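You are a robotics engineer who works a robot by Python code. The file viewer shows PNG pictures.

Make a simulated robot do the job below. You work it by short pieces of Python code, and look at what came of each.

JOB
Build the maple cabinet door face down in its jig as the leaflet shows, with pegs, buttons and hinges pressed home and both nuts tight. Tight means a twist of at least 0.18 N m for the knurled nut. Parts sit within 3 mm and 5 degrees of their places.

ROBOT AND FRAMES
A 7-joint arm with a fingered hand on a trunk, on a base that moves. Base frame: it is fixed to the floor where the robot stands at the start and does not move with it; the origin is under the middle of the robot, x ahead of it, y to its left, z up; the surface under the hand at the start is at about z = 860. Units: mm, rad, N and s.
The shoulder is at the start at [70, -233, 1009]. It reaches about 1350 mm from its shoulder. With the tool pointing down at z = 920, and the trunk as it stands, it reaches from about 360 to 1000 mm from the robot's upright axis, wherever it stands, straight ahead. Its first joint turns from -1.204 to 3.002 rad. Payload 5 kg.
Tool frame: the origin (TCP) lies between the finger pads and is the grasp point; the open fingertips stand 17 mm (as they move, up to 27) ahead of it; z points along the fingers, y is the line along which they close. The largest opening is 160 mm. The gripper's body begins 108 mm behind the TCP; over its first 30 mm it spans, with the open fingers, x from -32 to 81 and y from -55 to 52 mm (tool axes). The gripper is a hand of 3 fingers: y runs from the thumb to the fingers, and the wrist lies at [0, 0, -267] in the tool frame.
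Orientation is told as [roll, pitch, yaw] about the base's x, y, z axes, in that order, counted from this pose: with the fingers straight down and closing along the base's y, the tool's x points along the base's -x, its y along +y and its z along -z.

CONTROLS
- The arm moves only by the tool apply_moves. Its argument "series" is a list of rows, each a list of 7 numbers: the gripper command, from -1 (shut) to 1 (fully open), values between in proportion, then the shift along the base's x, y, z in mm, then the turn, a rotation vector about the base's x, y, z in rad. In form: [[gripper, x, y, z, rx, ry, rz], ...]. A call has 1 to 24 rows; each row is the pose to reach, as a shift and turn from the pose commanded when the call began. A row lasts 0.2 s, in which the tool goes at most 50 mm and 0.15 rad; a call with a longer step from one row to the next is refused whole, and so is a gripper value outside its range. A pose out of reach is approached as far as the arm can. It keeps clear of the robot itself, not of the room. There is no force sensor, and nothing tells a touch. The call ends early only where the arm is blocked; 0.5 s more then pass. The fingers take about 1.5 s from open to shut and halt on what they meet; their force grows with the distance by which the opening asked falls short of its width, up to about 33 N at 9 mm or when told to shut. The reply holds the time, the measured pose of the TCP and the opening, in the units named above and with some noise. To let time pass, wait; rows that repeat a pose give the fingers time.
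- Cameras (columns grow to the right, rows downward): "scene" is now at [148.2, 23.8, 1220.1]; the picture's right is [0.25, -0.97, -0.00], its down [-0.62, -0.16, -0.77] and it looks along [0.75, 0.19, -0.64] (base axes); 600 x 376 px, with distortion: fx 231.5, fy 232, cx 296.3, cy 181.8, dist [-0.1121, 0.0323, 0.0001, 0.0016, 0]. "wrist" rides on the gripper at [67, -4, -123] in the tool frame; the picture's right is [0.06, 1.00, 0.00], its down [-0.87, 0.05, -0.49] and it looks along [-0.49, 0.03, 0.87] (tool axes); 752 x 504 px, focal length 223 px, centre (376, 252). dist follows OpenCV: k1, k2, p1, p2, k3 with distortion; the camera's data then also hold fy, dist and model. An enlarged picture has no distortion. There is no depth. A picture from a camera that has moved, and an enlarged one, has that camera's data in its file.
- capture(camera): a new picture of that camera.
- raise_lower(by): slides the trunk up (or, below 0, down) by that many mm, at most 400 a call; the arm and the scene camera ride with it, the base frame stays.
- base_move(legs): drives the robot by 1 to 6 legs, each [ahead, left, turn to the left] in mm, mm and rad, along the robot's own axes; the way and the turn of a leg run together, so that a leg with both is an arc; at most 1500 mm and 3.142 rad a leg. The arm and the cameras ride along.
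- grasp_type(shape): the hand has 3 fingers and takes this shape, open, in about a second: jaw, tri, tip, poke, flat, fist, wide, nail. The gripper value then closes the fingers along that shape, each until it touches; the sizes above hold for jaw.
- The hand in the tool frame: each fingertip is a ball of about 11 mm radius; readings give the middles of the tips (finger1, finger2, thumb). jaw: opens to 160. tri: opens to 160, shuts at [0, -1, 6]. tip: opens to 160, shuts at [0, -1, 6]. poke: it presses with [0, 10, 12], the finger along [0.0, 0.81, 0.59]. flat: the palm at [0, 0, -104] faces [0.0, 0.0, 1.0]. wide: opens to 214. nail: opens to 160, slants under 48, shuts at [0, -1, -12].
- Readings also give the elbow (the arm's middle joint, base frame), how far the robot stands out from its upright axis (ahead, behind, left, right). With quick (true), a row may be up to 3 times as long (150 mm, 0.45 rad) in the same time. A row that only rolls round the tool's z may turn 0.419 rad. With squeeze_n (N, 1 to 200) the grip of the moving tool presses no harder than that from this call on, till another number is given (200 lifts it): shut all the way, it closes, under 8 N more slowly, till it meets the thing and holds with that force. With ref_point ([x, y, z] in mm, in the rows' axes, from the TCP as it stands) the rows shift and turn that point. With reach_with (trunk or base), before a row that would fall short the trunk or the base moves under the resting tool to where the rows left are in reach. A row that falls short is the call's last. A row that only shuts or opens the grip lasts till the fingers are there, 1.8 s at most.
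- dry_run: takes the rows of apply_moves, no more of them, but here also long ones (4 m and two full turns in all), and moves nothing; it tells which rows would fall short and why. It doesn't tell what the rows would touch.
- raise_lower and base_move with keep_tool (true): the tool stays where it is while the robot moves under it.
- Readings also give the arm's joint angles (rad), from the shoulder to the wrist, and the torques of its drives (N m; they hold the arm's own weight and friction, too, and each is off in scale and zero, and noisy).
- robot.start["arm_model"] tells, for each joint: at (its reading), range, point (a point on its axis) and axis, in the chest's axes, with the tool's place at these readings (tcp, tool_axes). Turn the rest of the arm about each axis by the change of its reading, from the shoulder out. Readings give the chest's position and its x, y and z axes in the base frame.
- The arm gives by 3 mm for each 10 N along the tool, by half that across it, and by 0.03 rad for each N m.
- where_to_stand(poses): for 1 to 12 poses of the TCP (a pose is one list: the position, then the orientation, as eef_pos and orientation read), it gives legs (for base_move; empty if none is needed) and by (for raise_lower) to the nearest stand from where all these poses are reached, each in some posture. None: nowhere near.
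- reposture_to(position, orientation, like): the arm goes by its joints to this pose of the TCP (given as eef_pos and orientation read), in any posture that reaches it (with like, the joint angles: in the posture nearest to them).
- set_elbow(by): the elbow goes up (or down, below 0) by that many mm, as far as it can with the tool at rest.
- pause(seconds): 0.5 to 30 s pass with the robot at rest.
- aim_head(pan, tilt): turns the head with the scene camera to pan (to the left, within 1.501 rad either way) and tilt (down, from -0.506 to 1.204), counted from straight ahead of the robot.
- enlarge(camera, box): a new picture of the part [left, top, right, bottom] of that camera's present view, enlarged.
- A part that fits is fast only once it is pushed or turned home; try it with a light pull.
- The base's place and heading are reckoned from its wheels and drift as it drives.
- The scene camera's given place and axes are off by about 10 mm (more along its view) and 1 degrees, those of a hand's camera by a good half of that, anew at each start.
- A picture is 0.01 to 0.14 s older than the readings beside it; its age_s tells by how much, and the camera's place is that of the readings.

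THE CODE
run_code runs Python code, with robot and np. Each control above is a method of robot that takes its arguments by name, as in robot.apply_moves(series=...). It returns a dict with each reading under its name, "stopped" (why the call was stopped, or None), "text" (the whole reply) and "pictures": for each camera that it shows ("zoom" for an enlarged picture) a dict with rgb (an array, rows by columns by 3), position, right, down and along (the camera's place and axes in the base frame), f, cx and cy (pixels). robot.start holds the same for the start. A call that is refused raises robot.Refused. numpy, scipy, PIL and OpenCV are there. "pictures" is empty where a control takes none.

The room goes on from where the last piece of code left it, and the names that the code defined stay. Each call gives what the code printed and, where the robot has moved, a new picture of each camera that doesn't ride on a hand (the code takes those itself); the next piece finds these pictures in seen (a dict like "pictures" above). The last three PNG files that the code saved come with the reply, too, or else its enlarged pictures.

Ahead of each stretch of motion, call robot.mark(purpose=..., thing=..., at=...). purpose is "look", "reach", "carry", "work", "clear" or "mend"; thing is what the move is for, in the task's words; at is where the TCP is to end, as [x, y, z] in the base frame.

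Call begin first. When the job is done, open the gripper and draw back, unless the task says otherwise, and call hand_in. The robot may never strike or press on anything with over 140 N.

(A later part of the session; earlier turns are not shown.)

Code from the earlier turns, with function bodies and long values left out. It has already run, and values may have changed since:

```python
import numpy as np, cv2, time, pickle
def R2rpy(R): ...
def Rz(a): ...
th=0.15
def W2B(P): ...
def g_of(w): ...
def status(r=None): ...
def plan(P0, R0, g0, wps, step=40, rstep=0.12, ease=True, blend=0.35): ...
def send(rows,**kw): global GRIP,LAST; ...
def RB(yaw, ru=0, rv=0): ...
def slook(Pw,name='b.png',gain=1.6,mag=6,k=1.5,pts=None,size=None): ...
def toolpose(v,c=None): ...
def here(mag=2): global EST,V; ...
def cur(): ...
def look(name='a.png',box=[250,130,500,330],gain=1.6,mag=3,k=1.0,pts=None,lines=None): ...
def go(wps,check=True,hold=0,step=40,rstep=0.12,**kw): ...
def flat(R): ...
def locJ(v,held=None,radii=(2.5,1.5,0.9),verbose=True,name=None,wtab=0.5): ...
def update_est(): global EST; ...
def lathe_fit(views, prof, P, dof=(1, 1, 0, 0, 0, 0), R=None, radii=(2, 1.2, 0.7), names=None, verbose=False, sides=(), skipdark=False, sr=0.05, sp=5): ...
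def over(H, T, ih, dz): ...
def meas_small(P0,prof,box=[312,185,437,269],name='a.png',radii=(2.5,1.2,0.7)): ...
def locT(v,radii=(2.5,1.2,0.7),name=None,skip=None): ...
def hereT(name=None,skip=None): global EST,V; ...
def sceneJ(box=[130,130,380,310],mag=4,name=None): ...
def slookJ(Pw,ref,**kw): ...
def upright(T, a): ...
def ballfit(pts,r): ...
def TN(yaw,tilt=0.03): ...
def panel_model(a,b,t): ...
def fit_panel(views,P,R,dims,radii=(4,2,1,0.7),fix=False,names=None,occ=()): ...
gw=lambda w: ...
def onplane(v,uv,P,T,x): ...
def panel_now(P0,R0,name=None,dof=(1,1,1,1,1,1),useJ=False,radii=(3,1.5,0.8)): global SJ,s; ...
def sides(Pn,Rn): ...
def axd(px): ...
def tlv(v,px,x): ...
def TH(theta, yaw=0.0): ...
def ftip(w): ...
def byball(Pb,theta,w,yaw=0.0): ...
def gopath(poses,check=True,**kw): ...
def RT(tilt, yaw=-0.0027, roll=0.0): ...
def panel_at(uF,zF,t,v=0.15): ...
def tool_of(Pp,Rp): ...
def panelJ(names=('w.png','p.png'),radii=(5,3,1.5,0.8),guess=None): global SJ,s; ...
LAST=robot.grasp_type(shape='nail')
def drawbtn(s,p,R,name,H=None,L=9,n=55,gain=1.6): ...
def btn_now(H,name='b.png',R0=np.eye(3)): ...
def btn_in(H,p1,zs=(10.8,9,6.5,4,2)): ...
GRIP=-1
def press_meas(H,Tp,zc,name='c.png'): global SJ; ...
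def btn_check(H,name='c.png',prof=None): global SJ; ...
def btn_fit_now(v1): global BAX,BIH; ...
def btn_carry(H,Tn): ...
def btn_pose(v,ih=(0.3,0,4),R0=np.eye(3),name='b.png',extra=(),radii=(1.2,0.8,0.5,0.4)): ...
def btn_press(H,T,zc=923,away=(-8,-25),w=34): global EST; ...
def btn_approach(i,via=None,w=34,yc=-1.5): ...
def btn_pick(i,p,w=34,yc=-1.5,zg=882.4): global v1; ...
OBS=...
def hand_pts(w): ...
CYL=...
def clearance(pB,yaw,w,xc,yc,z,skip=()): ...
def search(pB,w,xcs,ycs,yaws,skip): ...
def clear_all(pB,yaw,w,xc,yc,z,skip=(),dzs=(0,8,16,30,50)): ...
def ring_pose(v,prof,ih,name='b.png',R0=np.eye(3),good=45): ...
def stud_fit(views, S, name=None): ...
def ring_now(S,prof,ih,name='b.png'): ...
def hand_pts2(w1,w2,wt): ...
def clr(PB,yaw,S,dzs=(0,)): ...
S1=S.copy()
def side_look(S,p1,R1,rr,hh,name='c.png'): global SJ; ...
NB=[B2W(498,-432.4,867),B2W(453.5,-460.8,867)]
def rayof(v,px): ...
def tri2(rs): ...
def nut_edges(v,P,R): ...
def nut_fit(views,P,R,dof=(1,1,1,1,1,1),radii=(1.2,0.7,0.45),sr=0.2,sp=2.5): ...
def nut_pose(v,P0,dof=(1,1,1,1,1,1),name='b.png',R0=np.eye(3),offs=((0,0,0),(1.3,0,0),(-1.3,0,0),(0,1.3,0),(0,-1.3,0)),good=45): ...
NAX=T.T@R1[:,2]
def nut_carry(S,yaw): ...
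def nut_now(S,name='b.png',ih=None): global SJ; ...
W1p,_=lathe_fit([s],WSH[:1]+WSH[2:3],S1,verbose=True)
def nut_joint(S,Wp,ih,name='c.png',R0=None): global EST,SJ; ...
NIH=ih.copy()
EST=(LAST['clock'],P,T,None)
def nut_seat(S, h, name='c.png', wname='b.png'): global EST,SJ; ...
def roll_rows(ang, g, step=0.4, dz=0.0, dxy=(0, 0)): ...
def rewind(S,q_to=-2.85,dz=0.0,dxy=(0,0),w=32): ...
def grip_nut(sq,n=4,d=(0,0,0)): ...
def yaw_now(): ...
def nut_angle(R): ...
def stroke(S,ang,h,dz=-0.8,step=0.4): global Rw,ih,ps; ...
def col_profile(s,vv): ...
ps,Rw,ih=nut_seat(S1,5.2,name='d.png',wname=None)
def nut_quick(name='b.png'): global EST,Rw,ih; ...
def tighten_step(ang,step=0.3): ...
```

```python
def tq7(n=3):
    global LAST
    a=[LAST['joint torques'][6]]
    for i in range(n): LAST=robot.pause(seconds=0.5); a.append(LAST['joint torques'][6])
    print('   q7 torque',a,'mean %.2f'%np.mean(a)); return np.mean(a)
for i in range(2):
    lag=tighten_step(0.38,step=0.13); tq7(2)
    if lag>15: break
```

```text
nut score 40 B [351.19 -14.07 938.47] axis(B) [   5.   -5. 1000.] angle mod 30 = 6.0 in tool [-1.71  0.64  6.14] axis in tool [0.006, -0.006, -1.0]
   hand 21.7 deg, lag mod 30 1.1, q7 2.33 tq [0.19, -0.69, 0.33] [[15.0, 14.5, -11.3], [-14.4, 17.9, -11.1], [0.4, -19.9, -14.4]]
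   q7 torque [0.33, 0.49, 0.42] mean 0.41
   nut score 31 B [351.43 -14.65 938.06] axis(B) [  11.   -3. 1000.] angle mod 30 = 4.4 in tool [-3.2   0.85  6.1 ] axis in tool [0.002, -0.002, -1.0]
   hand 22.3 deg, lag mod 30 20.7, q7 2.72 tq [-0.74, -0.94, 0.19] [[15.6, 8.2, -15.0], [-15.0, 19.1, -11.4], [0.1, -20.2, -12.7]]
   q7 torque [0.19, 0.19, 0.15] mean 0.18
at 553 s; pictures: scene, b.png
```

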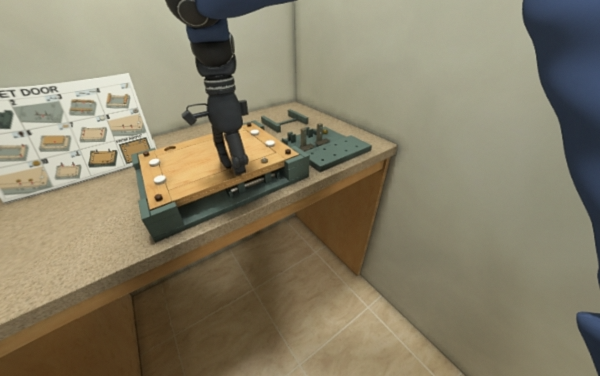

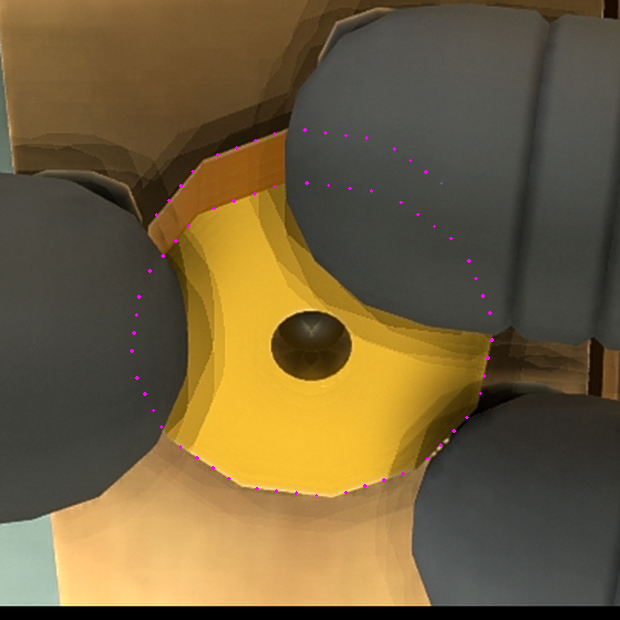

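```python
import inspect
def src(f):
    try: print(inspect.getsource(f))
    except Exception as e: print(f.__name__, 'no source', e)
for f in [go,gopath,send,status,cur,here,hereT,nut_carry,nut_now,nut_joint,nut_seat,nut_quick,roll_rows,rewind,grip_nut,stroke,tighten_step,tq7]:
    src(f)
print(LAST['text'])
```

```text
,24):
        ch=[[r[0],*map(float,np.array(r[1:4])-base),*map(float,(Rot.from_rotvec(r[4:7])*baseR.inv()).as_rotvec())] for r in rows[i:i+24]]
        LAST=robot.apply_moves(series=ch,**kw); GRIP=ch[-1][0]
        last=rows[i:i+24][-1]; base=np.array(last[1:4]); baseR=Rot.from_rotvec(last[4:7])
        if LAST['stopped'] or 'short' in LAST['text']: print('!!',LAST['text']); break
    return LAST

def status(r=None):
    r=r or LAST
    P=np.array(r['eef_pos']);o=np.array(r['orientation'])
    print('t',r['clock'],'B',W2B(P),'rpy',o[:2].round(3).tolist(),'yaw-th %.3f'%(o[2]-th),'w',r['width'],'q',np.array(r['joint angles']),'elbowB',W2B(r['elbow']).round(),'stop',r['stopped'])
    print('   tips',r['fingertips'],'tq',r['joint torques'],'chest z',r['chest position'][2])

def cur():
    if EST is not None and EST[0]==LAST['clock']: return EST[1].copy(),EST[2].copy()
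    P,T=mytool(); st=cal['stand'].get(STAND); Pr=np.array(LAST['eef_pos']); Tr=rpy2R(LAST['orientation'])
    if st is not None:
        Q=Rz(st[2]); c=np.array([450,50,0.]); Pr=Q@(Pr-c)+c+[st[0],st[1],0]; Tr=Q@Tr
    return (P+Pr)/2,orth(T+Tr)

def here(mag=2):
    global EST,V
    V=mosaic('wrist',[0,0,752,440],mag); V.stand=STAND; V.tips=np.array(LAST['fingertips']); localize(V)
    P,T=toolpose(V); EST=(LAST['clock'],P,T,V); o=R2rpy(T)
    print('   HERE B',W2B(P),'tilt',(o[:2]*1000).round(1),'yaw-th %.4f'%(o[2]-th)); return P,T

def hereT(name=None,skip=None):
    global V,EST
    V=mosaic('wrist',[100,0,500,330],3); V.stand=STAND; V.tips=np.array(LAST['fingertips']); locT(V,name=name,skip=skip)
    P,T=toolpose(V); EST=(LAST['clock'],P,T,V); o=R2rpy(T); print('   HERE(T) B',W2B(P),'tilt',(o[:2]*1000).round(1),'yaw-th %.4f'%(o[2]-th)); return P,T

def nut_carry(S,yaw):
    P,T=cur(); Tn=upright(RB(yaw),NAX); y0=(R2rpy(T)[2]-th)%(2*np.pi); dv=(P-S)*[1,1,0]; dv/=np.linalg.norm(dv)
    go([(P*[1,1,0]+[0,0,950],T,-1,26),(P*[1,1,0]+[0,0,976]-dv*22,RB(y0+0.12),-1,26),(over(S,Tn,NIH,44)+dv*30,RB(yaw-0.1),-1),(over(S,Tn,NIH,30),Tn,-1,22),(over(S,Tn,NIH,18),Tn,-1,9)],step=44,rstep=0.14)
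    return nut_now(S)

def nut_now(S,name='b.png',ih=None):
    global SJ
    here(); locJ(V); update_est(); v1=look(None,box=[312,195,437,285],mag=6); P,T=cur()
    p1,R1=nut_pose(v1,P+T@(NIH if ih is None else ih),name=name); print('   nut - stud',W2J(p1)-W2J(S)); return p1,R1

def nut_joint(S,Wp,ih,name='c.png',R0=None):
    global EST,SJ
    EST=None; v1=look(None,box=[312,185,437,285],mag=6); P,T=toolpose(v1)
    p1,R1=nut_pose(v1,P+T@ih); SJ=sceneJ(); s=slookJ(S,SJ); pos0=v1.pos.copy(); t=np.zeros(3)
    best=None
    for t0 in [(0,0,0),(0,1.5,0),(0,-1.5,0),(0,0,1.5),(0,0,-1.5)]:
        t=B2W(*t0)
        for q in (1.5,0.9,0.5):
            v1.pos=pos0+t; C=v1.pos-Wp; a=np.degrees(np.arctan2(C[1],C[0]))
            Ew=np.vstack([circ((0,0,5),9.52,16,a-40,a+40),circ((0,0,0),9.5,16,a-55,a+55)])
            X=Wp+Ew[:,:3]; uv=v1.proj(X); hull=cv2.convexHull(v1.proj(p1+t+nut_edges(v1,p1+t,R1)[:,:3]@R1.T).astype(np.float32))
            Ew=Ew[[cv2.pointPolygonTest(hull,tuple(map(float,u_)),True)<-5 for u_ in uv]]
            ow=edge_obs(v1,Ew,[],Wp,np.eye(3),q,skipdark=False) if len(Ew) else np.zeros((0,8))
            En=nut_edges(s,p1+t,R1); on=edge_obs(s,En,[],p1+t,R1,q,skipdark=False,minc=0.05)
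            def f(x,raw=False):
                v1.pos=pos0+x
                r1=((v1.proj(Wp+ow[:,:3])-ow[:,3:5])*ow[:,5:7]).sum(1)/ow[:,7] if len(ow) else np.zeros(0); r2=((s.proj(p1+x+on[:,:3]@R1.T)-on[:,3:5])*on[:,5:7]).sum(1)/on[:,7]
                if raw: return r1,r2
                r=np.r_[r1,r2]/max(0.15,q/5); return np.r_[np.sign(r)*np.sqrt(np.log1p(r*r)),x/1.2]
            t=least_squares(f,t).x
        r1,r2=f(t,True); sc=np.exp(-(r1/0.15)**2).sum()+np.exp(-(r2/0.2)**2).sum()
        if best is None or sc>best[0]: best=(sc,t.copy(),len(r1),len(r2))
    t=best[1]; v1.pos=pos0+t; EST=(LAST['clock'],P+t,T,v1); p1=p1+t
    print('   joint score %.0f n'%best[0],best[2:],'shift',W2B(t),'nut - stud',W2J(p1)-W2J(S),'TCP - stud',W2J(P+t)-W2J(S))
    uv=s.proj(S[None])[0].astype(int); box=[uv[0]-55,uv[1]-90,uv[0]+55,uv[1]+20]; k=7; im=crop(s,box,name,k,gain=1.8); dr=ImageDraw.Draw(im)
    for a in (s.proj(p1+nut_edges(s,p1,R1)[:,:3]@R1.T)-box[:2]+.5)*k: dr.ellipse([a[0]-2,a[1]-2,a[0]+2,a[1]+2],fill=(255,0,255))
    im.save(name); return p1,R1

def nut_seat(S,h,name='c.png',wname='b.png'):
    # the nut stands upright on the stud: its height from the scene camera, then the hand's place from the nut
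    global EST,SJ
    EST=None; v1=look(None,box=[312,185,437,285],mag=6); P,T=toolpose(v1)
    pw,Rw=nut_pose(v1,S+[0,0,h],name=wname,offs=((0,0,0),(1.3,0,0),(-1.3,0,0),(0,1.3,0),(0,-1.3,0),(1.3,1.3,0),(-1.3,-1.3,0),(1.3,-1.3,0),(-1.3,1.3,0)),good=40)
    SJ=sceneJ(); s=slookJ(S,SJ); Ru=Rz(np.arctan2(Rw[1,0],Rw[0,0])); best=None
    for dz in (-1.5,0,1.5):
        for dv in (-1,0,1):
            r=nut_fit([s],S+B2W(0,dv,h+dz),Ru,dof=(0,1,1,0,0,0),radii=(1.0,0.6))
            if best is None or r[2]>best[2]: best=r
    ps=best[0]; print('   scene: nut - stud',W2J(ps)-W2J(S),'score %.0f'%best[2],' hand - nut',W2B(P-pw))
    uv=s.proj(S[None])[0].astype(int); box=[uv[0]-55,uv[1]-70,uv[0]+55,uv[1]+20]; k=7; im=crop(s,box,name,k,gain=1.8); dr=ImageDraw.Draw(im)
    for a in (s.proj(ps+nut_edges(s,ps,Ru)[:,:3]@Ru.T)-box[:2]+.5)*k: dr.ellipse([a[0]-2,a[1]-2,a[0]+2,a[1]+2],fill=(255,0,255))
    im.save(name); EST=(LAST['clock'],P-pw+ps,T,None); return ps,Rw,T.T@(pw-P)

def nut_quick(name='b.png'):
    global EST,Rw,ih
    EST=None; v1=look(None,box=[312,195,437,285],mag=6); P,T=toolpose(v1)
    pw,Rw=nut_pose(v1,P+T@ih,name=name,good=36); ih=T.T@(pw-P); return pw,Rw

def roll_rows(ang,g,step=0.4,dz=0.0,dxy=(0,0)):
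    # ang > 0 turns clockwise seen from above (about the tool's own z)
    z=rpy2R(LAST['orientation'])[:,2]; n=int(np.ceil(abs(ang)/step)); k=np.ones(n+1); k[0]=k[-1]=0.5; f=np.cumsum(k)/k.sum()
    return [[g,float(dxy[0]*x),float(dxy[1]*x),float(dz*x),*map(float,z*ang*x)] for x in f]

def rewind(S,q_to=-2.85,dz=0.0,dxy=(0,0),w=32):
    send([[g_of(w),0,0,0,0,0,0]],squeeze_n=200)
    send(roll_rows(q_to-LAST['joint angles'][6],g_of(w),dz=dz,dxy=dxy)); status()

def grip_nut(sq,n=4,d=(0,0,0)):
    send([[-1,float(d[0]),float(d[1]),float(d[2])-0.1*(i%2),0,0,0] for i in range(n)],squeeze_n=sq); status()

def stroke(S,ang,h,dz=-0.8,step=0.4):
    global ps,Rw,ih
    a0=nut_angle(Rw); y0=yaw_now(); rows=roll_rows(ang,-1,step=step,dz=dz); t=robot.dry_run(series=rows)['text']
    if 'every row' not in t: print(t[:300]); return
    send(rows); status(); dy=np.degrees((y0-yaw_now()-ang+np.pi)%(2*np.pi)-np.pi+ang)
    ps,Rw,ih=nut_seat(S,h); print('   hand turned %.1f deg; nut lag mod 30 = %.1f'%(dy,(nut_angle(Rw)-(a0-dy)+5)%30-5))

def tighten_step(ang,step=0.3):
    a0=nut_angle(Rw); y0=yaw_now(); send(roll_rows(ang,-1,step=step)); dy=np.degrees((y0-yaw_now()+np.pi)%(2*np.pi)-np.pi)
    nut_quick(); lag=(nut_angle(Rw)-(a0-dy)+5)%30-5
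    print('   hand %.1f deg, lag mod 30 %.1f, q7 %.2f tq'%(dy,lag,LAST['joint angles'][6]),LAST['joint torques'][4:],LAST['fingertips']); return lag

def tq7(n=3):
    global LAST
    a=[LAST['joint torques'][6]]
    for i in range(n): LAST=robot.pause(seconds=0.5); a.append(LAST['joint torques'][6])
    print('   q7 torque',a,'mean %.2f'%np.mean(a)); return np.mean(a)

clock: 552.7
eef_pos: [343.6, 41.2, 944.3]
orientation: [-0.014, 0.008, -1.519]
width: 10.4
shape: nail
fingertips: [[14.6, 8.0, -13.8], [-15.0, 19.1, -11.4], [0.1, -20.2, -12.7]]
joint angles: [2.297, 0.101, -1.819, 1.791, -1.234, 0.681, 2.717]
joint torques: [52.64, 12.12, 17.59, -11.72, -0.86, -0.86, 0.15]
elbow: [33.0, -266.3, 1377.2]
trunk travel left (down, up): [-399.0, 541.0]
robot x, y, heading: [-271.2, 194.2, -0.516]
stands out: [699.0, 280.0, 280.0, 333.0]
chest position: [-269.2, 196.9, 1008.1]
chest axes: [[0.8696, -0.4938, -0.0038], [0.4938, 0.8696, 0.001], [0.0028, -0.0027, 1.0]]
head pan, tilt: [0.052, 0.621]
at 553 s; pictures: none, as the robot has not moved
```

```python
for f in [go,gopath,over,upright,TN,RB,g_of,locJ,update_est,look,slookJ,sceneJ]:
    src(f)
print(NIH,NAX,ih,NB,W1p)
v1=look('b.png',box=[280,160,470,300],mag=5)
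```

```text
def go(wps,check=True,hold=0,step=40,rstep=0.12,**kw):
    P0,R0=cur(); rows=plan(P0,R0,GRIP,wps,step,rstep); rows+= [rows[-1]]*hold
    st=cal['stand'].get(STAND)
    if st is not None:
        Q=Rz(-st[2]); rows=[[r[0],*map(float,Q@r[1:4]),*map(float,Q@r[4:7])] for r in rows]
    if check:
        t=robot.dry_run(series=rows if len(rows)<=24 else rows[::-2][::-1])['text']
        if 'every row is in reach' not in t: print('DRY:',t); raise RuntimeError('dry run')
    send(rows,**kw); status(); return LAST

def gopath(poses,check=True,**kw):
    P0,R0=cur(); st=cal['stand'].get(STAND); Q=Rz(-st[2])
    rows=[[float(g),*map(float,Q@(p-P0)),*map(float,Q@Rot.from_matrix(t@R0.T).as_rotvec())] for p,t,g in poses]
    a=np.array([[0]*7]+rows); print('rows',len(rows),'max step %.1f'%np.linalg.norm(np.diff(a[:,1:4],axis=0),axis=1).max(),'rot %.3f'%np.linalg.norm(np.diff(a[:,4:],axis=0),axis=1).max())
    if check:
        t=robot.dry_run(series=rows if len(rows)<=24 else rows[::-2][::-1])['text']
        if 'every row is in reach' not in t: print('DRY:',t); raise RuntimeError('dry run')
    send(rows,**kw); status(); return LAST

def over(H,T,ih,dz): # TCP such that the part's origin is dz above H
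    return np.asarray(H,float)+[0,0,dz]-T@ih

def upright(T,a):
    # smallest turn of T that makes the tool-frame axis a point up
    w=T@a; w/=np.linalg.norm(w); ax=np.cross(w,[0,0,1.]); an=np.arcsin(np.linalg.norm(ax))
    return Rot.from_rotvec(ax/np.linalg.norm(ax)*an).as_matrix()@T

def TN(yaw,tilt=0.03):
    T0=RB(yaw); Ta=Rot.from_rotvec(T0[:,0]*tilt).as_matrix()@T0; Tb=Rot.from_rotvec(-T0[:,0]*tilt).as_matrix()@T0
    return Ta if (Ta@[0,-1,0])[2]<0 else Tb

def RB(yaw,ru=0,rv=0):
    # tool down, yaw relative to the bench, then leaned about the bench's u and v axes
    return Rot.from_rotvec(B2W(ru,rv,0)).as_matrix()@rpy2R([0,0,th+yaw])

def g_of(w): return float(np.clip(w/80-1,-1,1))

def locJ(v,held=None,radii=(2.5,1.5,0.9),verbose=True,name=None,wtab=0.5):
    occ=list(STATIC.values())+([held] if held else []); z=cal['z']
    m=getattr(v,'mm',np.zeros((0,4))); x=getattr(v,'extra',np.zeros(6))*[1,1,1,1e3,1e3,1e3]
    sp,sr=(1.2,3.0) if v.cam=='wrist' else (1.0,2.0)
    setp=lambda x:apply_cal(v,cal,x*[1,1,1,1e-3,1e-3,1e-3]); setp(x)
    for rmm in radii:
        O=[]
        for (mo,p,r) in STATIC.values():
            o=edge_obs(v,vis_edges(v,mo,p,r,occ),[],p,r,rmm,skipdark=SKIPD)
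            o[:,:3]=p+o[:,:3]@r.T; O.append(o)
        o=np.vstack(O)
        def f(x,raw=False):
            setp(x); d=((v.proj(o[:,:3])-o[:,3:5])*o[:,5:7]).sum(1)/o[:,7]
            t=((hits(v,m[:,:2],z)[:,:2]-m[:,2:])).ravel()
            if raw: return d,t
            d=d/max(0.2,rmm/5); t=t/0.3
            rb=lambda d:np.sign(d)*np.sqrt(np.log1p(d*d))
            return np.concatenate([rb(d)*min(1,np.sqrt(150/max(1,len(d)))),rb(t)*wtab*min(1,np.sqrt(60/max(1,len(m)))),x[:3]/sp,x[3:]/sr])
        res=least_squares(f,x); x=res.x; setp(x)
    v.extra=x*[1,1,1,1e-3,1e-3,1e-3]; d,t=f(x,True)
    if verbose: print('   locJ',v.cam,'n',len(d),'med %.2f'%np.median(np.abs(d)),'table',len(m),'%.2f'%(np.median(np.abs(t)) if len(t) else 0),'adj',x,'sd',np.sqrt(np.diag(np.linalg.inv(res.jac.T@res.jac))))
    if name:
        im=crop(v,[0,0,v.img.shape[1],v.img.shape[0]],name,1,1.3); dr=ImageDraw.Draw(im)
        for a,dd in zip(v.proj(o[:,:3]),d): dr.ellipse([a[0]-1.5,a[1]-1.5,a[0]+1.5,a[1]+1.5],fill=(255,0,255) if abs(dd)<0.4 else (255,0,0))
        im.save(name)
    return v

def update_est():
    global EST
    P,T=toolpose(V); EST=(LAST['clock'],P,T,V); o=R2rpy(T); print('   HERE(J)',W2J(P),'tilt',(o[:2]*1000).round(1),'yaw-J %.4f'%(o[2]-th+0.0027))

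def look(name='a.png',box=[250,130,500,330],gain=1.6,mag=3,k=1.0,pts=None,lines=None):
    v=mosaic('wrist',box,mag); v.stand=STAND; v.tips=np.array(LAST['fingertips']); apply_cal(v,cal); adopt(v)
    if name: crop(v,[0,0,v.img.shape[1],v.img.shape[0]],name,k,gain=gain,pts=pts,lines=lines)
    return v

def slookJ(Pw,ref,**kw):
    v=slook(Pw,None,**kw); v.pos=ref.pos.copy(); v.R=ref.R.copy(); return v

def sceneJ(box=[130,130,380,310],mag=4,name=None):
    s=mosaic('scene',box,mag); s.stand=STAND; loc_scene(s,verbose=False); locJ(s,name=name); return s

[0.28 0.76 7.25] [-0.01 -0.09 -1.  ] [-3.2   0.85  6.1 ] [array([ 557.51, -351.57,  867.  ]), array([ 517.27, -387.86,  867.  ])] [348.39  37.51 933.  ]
at 553 s; pictures: b.png
```

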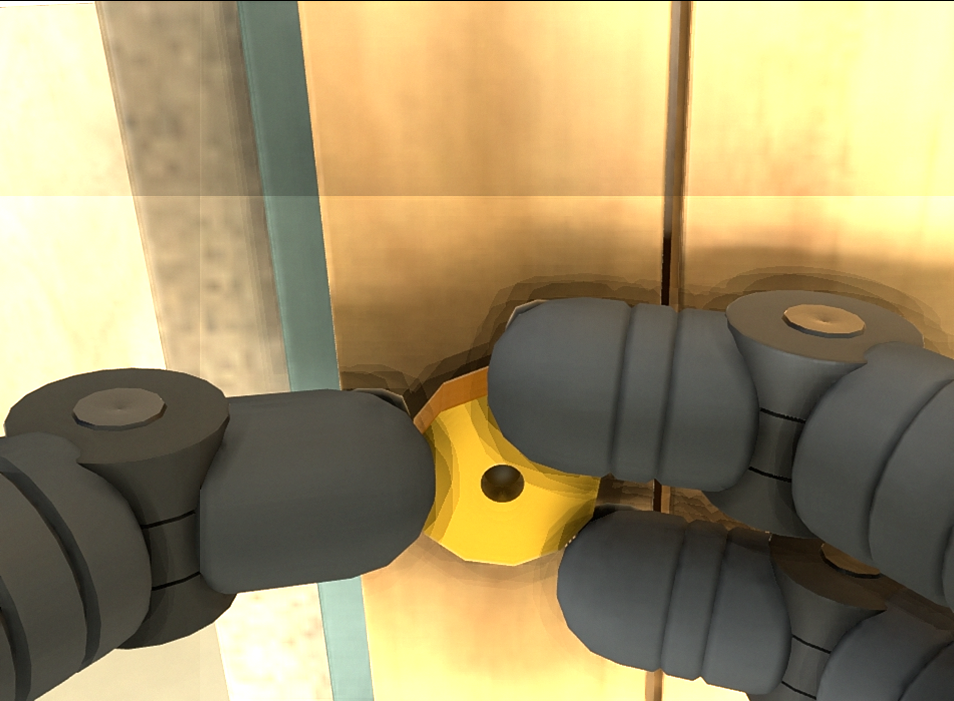

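```python
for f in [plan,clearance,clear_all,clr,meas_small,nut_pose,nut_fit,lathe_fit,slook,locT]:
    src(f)
print(OBS); print(CYL); print([W2B(n) for n in NB])
```

```text
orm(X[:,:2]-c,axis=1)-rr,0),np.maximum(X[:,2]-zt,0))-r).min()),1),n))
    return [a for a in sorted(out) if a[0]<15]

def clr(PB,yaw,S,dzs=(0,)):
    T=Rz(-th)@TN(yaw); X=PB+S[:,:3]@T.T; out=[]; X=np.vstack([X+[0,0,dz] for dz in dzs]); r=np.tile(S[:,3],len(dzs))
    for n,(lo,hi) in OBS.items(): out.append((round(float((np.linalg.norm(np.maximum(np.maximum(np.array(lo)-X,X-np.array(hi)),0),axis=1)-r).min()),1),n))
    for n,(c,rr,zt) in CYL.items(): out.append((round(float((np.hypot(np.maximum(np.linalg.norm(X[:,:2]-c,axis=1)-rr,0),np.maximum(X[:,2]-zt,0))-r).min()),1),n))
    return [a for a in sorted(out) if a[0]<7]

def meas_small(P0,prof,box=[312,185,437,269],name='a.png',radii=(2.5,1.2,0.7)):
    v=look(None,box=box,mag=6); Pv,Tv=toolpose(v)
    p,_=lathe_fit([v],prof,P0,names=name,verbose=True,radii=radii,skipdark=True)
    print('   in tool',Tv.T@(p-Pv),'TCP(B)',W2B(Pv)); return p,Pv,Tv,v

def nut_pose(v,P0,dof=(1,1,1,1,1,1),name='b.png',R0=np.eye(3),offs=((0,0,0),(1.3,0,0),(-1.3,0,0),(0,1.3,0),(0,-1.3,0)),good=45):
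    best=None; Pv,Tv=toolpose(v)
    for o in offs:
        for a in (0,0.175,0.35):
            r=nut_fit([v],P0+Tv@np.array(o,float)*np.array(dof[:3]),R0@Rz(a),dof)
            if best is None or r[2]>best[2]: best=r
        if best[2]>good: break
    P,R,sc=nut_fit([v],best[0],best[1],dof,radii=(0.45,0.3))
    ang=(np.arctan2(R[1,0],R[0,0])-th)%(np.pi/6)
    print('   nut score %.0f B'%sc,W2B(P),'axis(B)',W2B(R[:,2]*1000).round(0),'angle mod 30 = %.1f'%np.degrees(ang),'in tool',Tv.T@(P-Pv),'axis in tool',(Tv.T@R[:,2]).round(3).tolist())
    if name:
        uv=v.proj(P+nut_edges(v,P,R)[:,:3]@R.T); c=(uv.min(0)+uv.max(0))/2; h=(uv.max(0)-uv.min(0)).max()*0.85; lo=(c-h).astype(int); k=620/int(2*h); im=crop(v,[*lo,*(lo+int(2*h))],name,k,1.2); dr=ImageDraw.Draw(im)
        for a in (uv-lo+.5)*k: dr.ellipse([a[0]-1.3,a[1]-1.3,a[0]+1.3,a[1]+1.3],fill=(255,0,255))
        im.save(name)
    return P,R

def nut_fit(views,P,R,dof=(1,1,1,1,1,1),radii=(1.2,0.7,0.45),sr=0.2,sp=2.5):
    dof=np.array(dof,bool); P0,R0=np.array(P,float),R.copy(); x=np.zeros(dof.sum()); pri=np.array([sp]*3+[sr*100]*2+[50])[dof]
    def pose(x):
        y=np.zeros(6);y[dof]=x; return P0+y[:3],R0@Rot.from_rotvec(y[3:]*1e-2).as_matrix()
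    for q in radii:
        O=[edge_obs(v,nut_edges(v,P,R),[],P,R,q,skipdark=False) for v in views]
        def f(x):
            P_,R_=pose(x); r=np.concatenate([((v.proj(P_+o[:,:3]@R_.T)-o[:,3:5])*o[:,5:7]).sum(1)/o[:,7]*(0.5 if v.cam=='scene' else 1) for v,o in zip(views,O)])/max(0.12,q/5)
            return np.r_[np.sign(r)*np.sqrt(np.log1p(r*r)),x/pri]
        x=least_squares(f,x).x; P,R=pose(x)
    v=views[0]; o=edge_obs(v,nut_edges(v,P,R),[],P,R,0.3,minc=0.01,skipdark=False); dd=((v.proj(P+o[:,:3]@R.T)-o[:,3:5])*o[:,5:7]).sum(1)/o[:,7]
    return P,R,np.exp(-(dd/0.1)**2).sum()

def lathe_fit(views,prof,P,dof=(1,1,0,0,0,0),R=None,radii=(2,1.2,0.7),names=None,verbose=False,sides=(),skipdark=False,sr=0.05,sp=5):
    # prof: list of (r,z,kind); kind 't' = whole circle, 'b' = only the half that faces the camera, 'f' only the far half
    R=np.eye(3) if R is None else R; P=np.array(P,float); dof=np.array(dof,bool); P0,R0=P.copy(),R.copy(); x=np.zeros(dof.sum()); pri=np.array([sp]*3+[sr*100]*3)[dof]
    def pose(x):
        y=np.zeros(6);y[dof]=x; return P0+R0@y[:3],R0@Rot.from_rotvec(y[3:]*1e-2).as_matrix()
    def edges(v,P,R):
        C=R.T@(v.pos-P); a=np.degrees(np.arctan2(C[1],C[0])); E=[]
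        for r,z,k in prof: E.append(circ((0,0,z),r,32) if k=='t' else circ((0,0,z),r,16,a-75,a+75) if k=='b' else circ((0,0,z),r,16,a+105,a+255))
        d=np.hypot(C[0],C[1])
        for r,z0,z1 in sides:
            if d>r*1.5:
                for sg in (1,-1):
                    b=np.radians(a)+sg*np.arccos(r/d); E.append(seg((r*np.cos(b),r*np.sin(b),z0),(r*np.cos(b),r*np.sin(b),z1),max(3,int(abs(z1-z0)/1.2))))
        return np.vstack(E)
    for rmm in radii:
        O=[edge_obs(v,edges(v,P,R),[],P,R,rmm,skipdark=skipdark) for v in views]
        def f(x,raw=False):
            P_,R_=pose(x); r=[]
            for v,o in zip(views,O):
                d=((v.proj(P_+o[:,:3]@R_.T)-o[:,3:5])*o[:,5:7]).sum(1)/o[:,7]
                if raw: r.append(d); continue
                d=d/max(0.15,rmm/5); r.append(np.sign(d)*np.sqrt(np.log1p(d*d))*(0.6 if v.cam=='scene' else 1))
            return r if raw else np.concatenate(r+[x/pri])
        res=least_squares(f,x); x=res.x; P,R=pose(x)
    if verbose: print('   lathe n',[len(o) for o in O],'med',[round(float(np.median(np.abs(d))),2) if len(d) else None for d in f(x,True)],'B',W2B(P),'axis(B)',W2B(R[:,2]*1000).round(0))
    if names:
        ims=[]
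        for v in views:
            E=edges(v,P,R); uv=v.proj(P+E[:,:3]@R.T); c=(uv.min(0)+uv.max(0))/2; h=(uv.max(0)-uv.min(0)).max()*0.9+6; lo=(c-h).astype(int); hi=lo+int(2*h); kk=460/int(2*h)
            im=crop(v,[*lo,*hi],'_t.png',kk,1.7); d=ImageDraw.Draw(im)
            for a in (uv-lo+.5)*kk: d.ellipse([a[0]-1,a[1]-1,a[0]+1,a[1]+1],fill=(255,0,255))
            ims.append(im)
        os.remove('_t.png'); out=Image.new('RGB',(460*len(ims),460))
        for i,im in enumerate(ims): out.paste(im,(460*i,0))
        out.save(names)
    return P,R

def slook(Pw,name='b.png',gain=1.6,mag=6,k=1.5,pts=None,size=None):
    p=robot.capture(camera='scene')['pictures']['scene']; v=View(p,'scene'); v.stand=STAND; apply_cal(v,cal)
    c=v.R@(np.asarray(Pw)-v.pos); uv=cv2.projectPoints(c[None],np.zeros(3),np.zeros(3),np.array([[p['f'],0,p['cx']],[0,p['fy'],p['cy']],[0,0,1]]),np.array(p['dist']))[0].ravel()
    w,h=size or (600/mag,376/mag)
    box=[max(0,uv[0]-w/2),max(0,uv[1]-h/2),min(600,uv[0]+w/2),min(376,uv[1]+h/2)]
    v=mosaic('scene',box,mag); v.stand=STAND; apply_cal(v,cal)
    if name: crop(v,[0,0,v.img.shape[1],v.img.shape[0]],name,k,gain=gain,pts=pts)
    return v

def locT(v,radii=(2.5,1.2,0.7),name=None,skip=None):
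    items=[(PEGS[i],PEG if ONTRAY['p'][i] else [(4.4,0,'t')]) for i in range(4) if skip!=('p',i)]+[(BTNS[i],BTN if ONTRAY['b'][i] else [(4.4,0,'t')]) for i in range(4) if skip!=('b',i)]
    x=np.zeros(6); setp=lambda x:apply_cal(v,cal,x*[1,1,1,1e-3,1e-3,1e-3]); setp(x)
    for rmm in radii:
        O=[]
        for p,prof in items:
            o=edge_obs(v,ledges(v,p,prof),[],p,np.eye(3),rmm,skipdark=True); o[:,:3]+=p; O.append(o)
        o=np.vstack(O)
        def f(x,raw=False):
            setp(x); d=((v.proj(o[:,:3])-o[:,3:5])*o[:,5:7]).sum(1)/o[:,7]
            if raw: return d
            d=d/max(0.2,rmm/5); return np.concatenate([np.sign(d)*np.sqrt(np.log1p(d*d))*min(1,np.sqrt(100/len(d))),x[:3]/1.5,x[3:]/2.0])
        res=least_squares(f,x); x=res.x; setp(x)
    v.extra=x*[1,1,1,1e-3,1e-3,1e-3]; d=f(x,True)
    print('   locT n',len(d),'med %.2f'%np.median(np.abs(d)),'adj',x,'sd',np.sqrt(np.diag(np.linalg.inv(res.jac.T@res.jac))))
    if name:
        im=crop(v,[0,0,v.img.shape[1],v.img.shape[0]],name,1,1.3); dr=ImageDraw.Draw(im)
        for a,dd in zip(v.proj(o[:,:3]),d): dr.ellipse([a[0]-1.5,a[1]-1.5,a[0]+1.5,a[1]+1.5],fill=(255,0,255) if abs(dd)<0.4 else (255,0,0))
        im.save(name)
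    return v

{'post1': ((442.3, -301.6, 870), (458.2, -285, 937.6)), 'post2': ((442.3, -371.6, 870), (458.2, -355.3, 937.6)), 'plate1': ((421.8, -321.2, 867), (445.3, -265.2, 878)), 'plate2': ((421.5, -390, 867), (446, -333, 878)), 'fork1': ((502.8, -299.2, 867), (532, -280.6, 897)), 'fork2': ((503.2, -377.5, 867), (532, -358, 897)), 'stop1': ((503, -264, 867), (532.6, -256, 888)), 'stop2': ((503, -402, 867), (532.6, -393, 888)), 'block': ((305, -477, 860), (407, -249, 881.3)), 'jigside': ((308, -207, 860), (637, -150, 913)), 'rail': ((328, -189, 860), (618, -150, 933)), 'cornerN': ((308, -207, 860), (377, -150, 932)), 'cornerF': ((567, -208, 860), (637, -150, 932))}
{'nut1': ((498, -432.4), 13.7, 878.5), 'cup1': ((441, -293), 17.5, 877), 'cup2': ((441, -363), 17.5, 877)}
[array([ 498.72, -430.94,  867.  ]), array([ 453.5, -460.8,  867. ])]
at 553 s; pictures: none, as the robot has not moved
```

```python
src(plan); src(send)
robot.mark(purpose='clear',thing='first knurled nut',at=[float(x) for x in LAST['eef_pos']])
send([[g_of(35),0,0,0,0,0,0]],squeeze_n=200); status(); tq7(2)
ps,Rw,ih=nut_seat(S1,5.0)
```

```text
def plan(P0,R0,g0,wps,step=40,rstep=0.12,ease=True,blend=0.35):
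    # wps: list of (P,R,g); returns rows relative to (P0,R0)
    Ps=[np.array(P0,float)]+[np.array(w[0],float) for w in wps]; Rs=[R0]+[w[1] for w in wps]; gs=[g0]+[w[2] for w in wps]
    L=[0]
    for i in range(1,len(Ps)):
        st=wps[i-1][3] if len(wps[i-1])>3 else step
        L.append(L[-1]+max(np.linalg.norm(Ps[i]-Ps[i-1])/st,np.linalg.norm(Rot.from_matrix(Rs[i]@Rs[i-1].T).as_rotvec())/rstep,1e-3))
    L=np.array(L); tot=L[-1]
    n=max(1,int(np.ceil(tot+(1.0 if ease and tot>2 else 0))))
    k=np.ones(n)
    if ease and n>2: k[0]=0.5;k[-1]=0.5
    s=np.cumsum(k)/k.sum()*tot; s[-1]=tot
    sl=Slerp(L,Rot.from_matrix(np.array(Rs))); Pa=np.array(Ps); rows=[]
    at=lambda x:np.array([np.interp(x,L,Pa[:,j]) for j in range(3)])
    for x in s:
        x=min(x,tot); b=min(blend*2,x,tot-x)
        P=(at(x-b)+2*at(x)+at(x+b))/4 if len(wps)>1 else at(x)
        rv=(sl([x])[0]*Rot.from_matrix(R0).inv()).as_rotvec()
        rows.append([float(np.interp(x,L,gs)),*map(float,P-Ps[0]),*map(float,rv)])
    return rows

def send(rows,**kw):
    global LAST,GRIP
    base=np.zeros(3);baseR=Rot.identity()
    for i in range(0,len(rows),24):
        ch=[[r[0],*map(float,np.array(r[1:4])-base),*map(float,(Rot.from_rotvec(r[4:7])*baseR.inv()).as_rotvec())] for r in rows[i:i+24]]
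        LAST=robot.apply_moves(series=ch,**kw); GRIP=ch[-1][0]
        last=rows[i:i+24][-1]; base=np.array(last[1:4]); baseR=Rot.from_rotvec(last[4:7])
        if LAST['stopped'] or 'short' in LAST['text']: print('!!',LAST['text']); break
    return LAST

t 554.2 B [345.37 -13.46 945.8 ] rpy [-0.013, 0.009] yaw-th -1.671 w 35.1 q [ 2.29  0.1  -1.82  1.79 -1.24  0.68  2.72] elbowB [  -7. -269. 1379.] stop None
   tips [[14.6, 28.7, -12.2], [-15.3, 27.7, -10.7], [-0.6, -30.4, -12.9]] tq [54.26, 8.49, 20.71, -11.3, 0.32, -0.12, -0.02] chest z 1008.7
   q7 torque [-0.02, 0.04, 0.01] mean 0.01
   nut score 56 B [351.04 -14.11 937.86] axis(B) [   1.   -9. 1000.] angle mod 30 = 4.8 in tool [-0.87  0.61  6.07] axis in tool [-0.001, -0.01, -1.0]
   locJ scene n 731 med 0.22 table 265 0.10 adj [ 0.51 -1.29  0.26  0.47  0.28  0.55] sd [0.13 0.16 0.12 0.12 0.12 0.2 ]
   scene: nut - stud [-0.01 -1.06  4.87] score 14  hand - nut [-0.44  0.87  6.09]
at 555 s; pictures: scene, b.png, c.png
```

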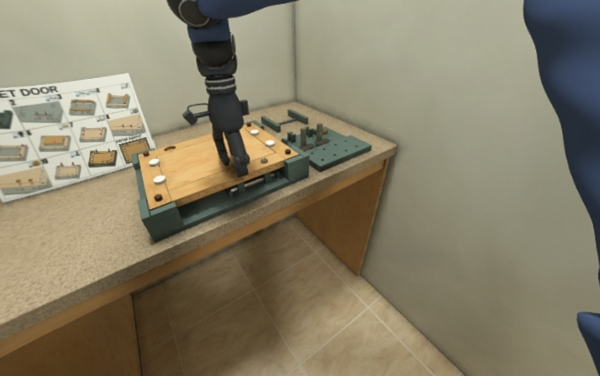

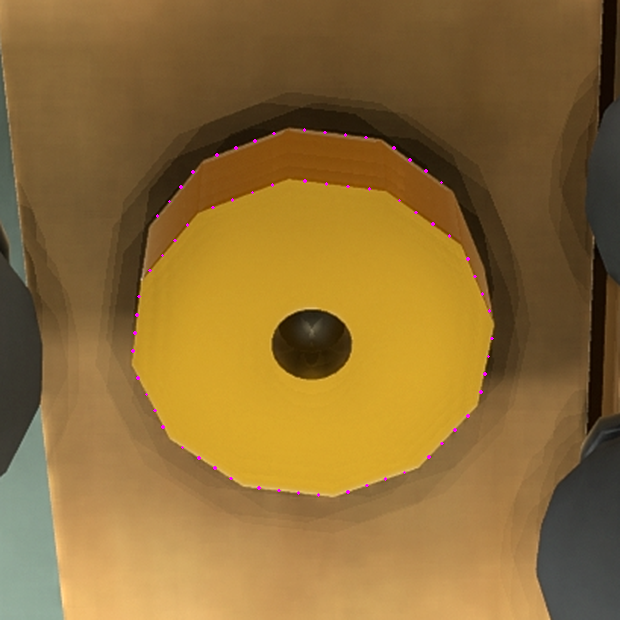

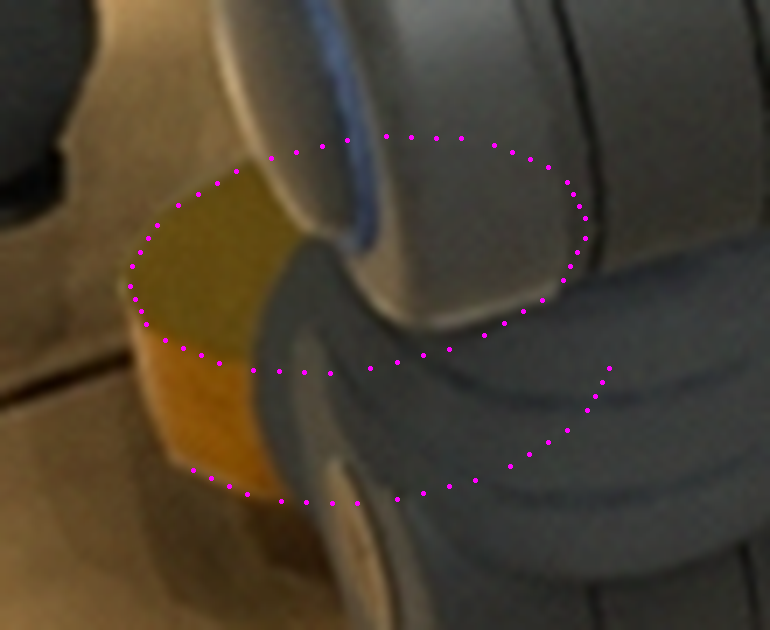

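```python
P,T=cur(); y0=R2rpy(T)[2]-th; print(y0)
Tn=TN(1.75,0.02); N0=NB[0].copy(); tgt=N0-Tn@np.array([0.2,0.8,0]); tgt[2]=915
robot.mark(purpose='reach',thing='second knurled nut',at=[float(tgt[0]),float(tgt[1]),873.3])
g=g_of(35)
A=P*[1,1,0]+[0,0,985]; Bq=tgt*[1,1,0]+[0,0,990]
wps=[(P+[0,0,22],T,g,22),(A+(Bq-A)*0.03+[0,0,5],RB(y0+0.25),g),(A+(Bq-A)*0.5+[0,0,15],RB((y0+1.75)/2),g),(A+(Bq-A)*0.97,RB(1.5),g),(tgt*[1,1,0]+[0,0,960],Tn,g,25),(tgt,Tn,g,22)]
rows=plan(P,T,GRIP,wps,40,0.14); print(len(rows))
go(wps,step=40,rstep=0.14)
hereT(); v1=look(None,box=[312,185,437,285],mag=6); pn,Rn=nut_pose(v1,N0,dof=(1,1,0,0,0,1),name='b.png')
v=look('a.png',box=[200,100,560,400],mag=2)
```

```text
-1.6700748622547361
29
DRY: would fall short: row 13, 14, 15 (row 13: joint 5, 7 at its end (1 is at the shoulder); short by 9.0 mm and 1.658 rad; another posture of the arm reaches the last pose; with reach_with the robot looks for a place from which the rows are in reach)
fingertips at the last pose, as now bent (base frame): [[532.0, -373.0, 928.0], [522.0, -345.0, 927.0], [582.0, -340.0, 928.0]]
Traceback (most recent call last):
  File "code282", line 8, in <module>
    go(wps,step=40,rstep=0.14)
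    ~~^^^^^^^^^^^^^^^^^^^^^^^^
  File "code43", line 27, in go
    if 'every row is in reach' not in t: print('DRY:',t); raise RuntimeError('dry run')
                                                          ^^^^^^^^^^^^^^^^^^^^^^^^^^^^^
RuntimeError: dry run
at 555 s; pictures: scene
```

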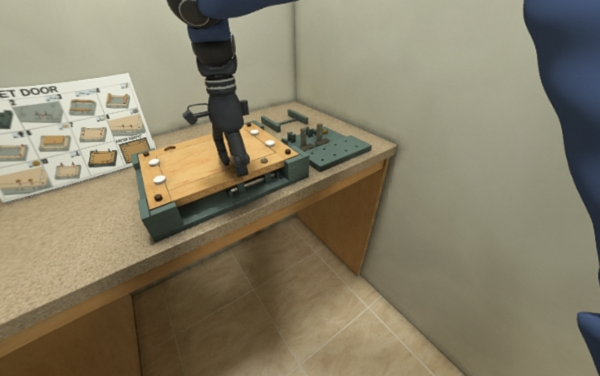

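```python
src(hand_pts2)
pB=W2B(NB[0])
for yaw in np.arange(0.9,2.1,0.05):
    Tt=Rz(-th)@TN(yaw); PB=pB-Tt@[0.2,0.8,0]; PB[2]=873.3
    try: c2=clr(PB,yaw,hand_pts2(35),dzs=(0,8,16,30,50))
    except Exception as e: c2=e
    print('%.2f'%yaw,clear_all(pB,yaw,35,0.2,0.8,873.3,skip=('nut1',))[:3],c2)
```

```text
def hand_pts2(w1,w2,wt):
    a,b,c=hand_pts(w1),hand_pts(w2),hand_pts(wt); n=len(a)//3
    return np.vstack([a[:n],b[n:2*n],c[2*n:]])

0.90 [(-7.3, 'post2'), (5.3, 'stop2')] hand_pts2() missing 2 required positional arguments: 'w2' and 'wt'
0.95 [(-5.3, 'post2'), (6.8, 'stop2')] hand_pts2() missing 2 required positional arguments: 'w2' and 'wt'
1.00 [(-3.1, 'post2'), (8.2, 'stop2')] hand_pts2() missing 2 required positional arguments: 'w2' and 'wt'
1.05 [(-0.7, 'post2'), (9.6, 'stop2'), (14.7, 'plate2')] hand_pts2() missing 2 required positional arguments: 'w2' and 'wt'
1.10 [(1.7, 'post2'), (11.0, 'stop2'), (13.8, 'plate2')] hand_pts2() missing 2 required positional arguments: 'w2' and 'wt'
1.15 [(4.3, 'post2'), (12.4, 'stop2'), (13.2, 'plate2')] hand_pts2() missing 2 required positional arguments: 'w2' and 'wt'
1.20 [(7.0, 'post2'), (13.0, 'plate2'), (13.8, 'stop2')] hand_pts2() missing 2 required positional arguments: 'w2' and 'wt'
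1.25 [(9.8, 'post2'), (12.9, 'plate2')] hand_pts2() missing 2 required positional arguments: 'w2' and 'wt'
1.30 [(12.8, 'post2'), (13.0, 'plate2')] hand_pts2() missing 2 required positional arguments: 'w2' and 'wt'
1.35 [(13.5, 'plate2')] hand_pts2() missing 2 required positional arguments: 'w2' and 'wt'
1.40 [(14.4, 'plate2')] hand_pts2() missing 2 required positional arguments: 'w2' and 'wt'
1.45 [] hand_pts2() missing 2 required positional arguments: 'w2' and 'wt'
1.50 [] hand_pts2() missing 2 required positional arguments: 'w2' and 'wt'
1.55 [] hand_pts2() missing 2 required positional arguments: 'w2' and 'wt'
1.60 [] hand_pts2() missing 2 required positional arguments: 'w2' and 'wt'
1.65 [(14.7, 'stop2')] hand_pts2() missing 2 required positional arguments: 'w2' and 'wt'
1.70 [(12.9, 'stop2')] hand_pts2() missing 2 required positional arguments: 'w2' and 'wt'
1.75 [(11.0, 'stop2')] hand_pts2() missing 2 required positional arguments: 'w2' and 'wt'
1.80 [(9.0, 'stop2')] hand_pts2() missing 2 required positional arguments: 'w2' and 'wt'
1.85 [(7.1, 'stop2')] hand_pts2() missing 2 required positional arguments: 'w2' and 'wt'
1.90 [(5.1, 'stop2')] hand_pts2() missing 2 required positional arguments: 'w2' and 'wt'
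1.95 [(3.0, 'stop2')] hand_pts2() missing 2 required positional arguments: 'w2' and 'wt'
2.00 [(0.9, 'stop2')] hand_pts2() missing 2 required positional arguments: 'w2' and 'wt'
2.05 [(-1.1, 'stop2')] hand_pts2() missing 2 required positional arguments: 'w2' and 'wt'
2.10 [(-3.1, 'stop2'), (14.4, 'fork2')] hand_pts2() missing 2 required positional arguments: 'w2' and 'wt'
at 555 s; pictures: none, as the robot has not moved
```

```python
P,T=cur(); y0=R2rpy(T)[2]-th
YN=1.35; Tn=TN(YN,0.02); N0=NB[0].copy(); tgt=N0-Tn@np.array([0.2,0.8,0]); tgt[2]=955
robot.mark(purpose='reach',thing='second knurled nut',at=[float(tgt[0]),float(tgt[1]),873.3])
g=g_of(35)
A=P*[1,1,0]+[0,0,985]; Bq=tgt*[1,1,0]+[0,0,985]
wps=[(P+[0,0,22],RB(y0+0.08),g,22),(A+(Bq-A)*0.03,RB(y0+0.3),g),(A+(Bq-A)*0.5+[0,0,12],RB((y0+YN)/2),g),(A+(Bq-A)*0.96,RB(YN-0.2),g),(tgt,Tn,g,25)]
rows=plan(P,T,GRIP,wps,40,0.145); print(len(rows))
go(wps,step=40,rstep=0.145)
hereT(); v1=look(None,box=[312,175,437,275],mag=6); pn,Rn=nut_pose(v1,N0,dof=(1,1,0,0,0,1),name='b.png')
v=look('a.png',box=[200,100,560,400],mag=2)
```

```text
23
t 560.3 B [ 495.51 -429.27  954.5 ] rpy [0.021, -0.005] yaw-th 1.351 w 35.5 q [ 2.18 -0.05 -2.55  0.85 -1.28  1.1  -1.28] elbowB [  78. -247. 1303.] stop None
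   tips [[15.8, 28.4, -11.7], [-15.3, 27.7, -10.7], [-0.6, -30.4, -12.9]] tq [73.84, 4.84, 7.33, -15.42, 0.24, -0.25, -0.03] chest z 1009.3
   locT n 9 med 0.16 adj [-0.04  0.29 -0.51 -0.57 -0.15 -0.52] sd [0.68 0.6  0.87 1.84 1.91 1.86]
   HERE(T) B [ 501.72 -429.65  954.83] tilt [22.1 -3.4] yaw-th 1.3521
   nut score 44 B [ 500.17 -430.46  867.  ] axis(B) [   0.    0. 1000.] angle mod 30 = 24.1 in tool [ 1.42 -0.61 87.83] axis in tool [-0.003, 0.022, -1.0]
at 560 s; pictures: scene, b.png, a.png
```

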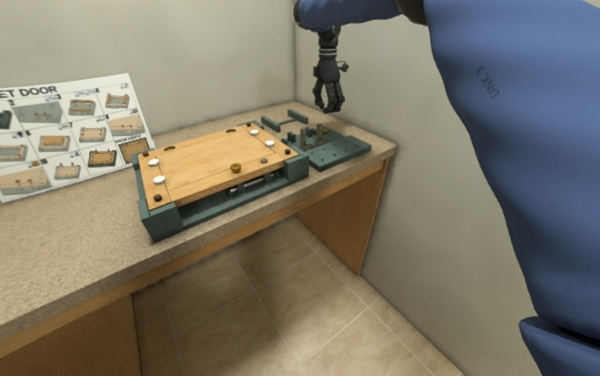

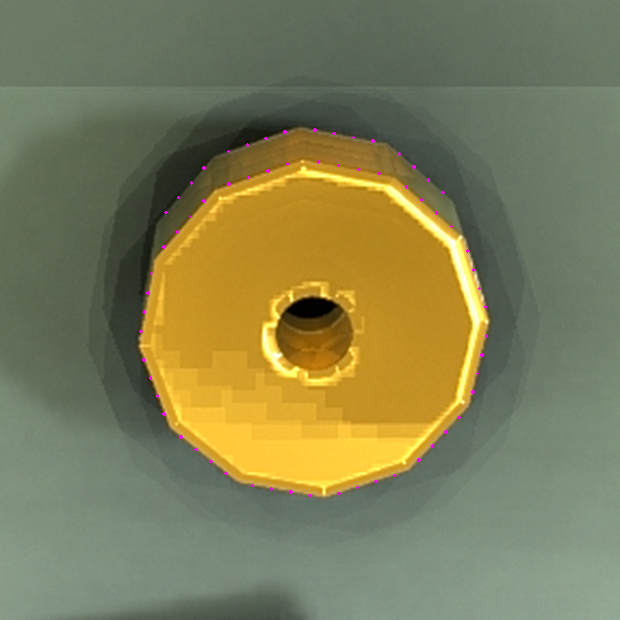

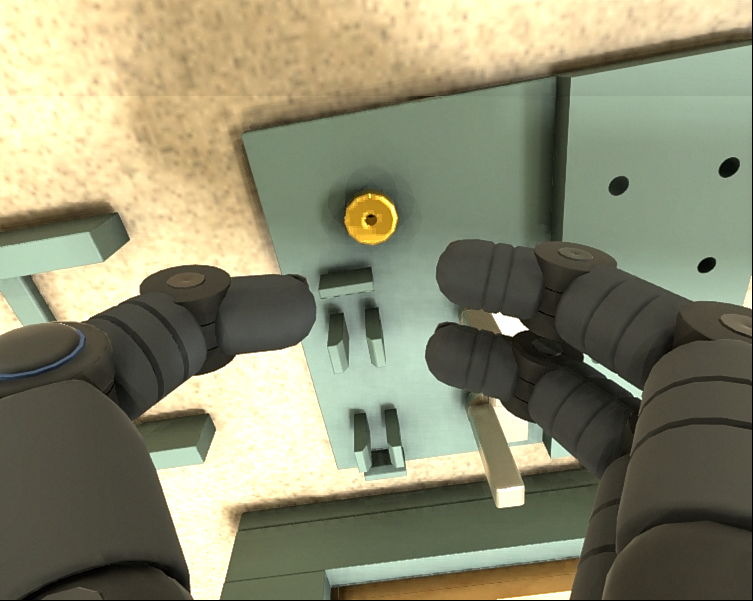

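```python
tgt=pn-Tn@np.array([0.2,0.8,0]); tgt[2]=890
go([(tgt,Tn,g,24)])
v1=look(None,box=[312,185,437,285],mag=6); pn,Rn=nut_pose(v1,pn,name='b.png'); print(W2B(toolpose(v1)[0]))
pn2,Rn=nut_pose(v1,pn*[1,1,0]+[0,0,867],dof=(1,1,0,0,0,1),name=None)
```

```text
t 561.5 B [ 494.3  -428.58  890.9 ] rpy [0.018, -0.001] yaw-th 1.343 w 35.5 q [ 2.12  0.02 -2.43  0.95 -1.23  0.93 -1.18] elbowB [  70. -284. 1280.] stop None
   tips [[15.8, 28.4, -11.7], [-15.3, 27.7, -10.7], [-0.6, -30.4, -12.9]] tq [75.99, 4.3, 11.36, -14.2, 0.26, -0.16, 0.06] chest z 1009.3
   nut score 56 B [ 498.86 -430.11  866.65] axis(B) [  -1.    7. 1000.] angle mod 30 = 24.3 in tool [ 1.93  0.61 22.08] axis in tool [-0.01, 0.023, -1.0]
[ 500.31 -428.53  888.73]
   nut score 43 B [ 498.82 -430.2   867.  ] axis(B) [   0.    0. 1000.] angle mod 30 = 24.3 in tool [ 2.03  0.63 21.74] axis in tool [-0.003, 0.02, -1.0]
at 561 s; pictures: scene, b.png
```

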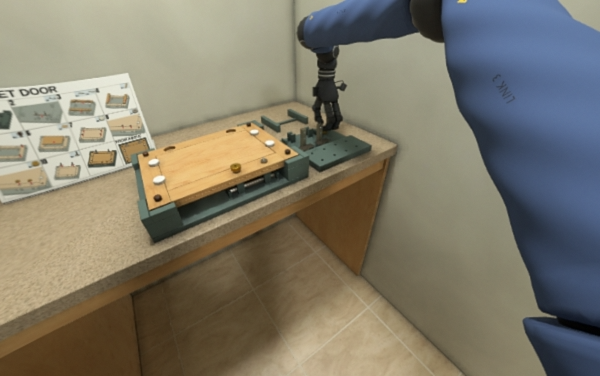

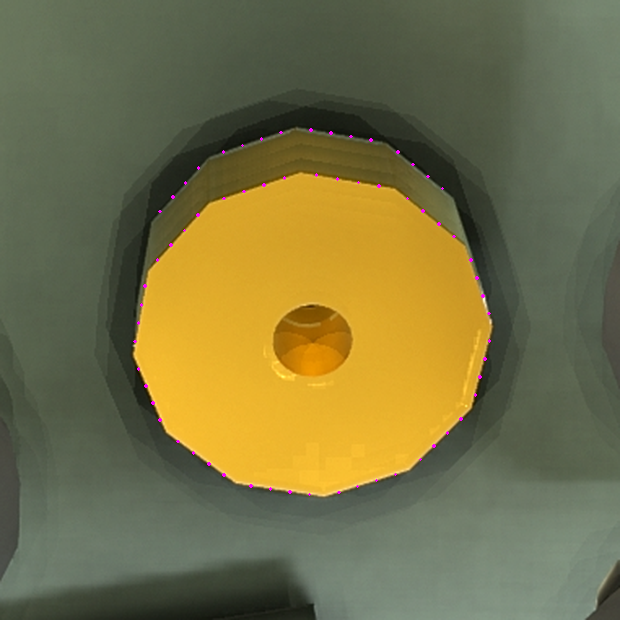

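```python
Pv,Tv=toolpose(v1); EST=(LAST['clock'],Pv,Tv,v1); pm=(pn+pn2)/2
tgt=pm-Tn@np.array([0.2,0.8,6.3])
go([(tgt+[0,0,8],Tn,g,10),(tgt,Tn,g,8)])
v1=look(None,box=[312,195,437,285],mag=6); pn,Rn=nut_pose(v1,pn,name='b.png')
```

```text
t 562.5 B [ 493.88 -430.74  873.4 ] rpy [0.021, -0.001] yaw-th 1.351 w 35.5 q [ 2.11  0.03 -2.42  0.96 -1.22  0.91 -1.17] elbowB [  68. -288. 1274.] stop None
   tips [[15.8, 28.4, -11.7], [-15.3, 27.7, -10.7], [-0.6, -30.4, -12.9]] tq [76.3, 1.82, 12.77, -13.79, 0.26, -0.27, -0.02] chest z 1009.3
   nut score 56 B [ 499.06 -430.91  867.71] axis(B) [  -3.    8. 1000.] angle mod 30 = 24.1 in tool [-0.51  1.38  6.27] axis in tool [-0.011, 0.026, -1.0]
at 562 s; pictures: scene, b.png
```

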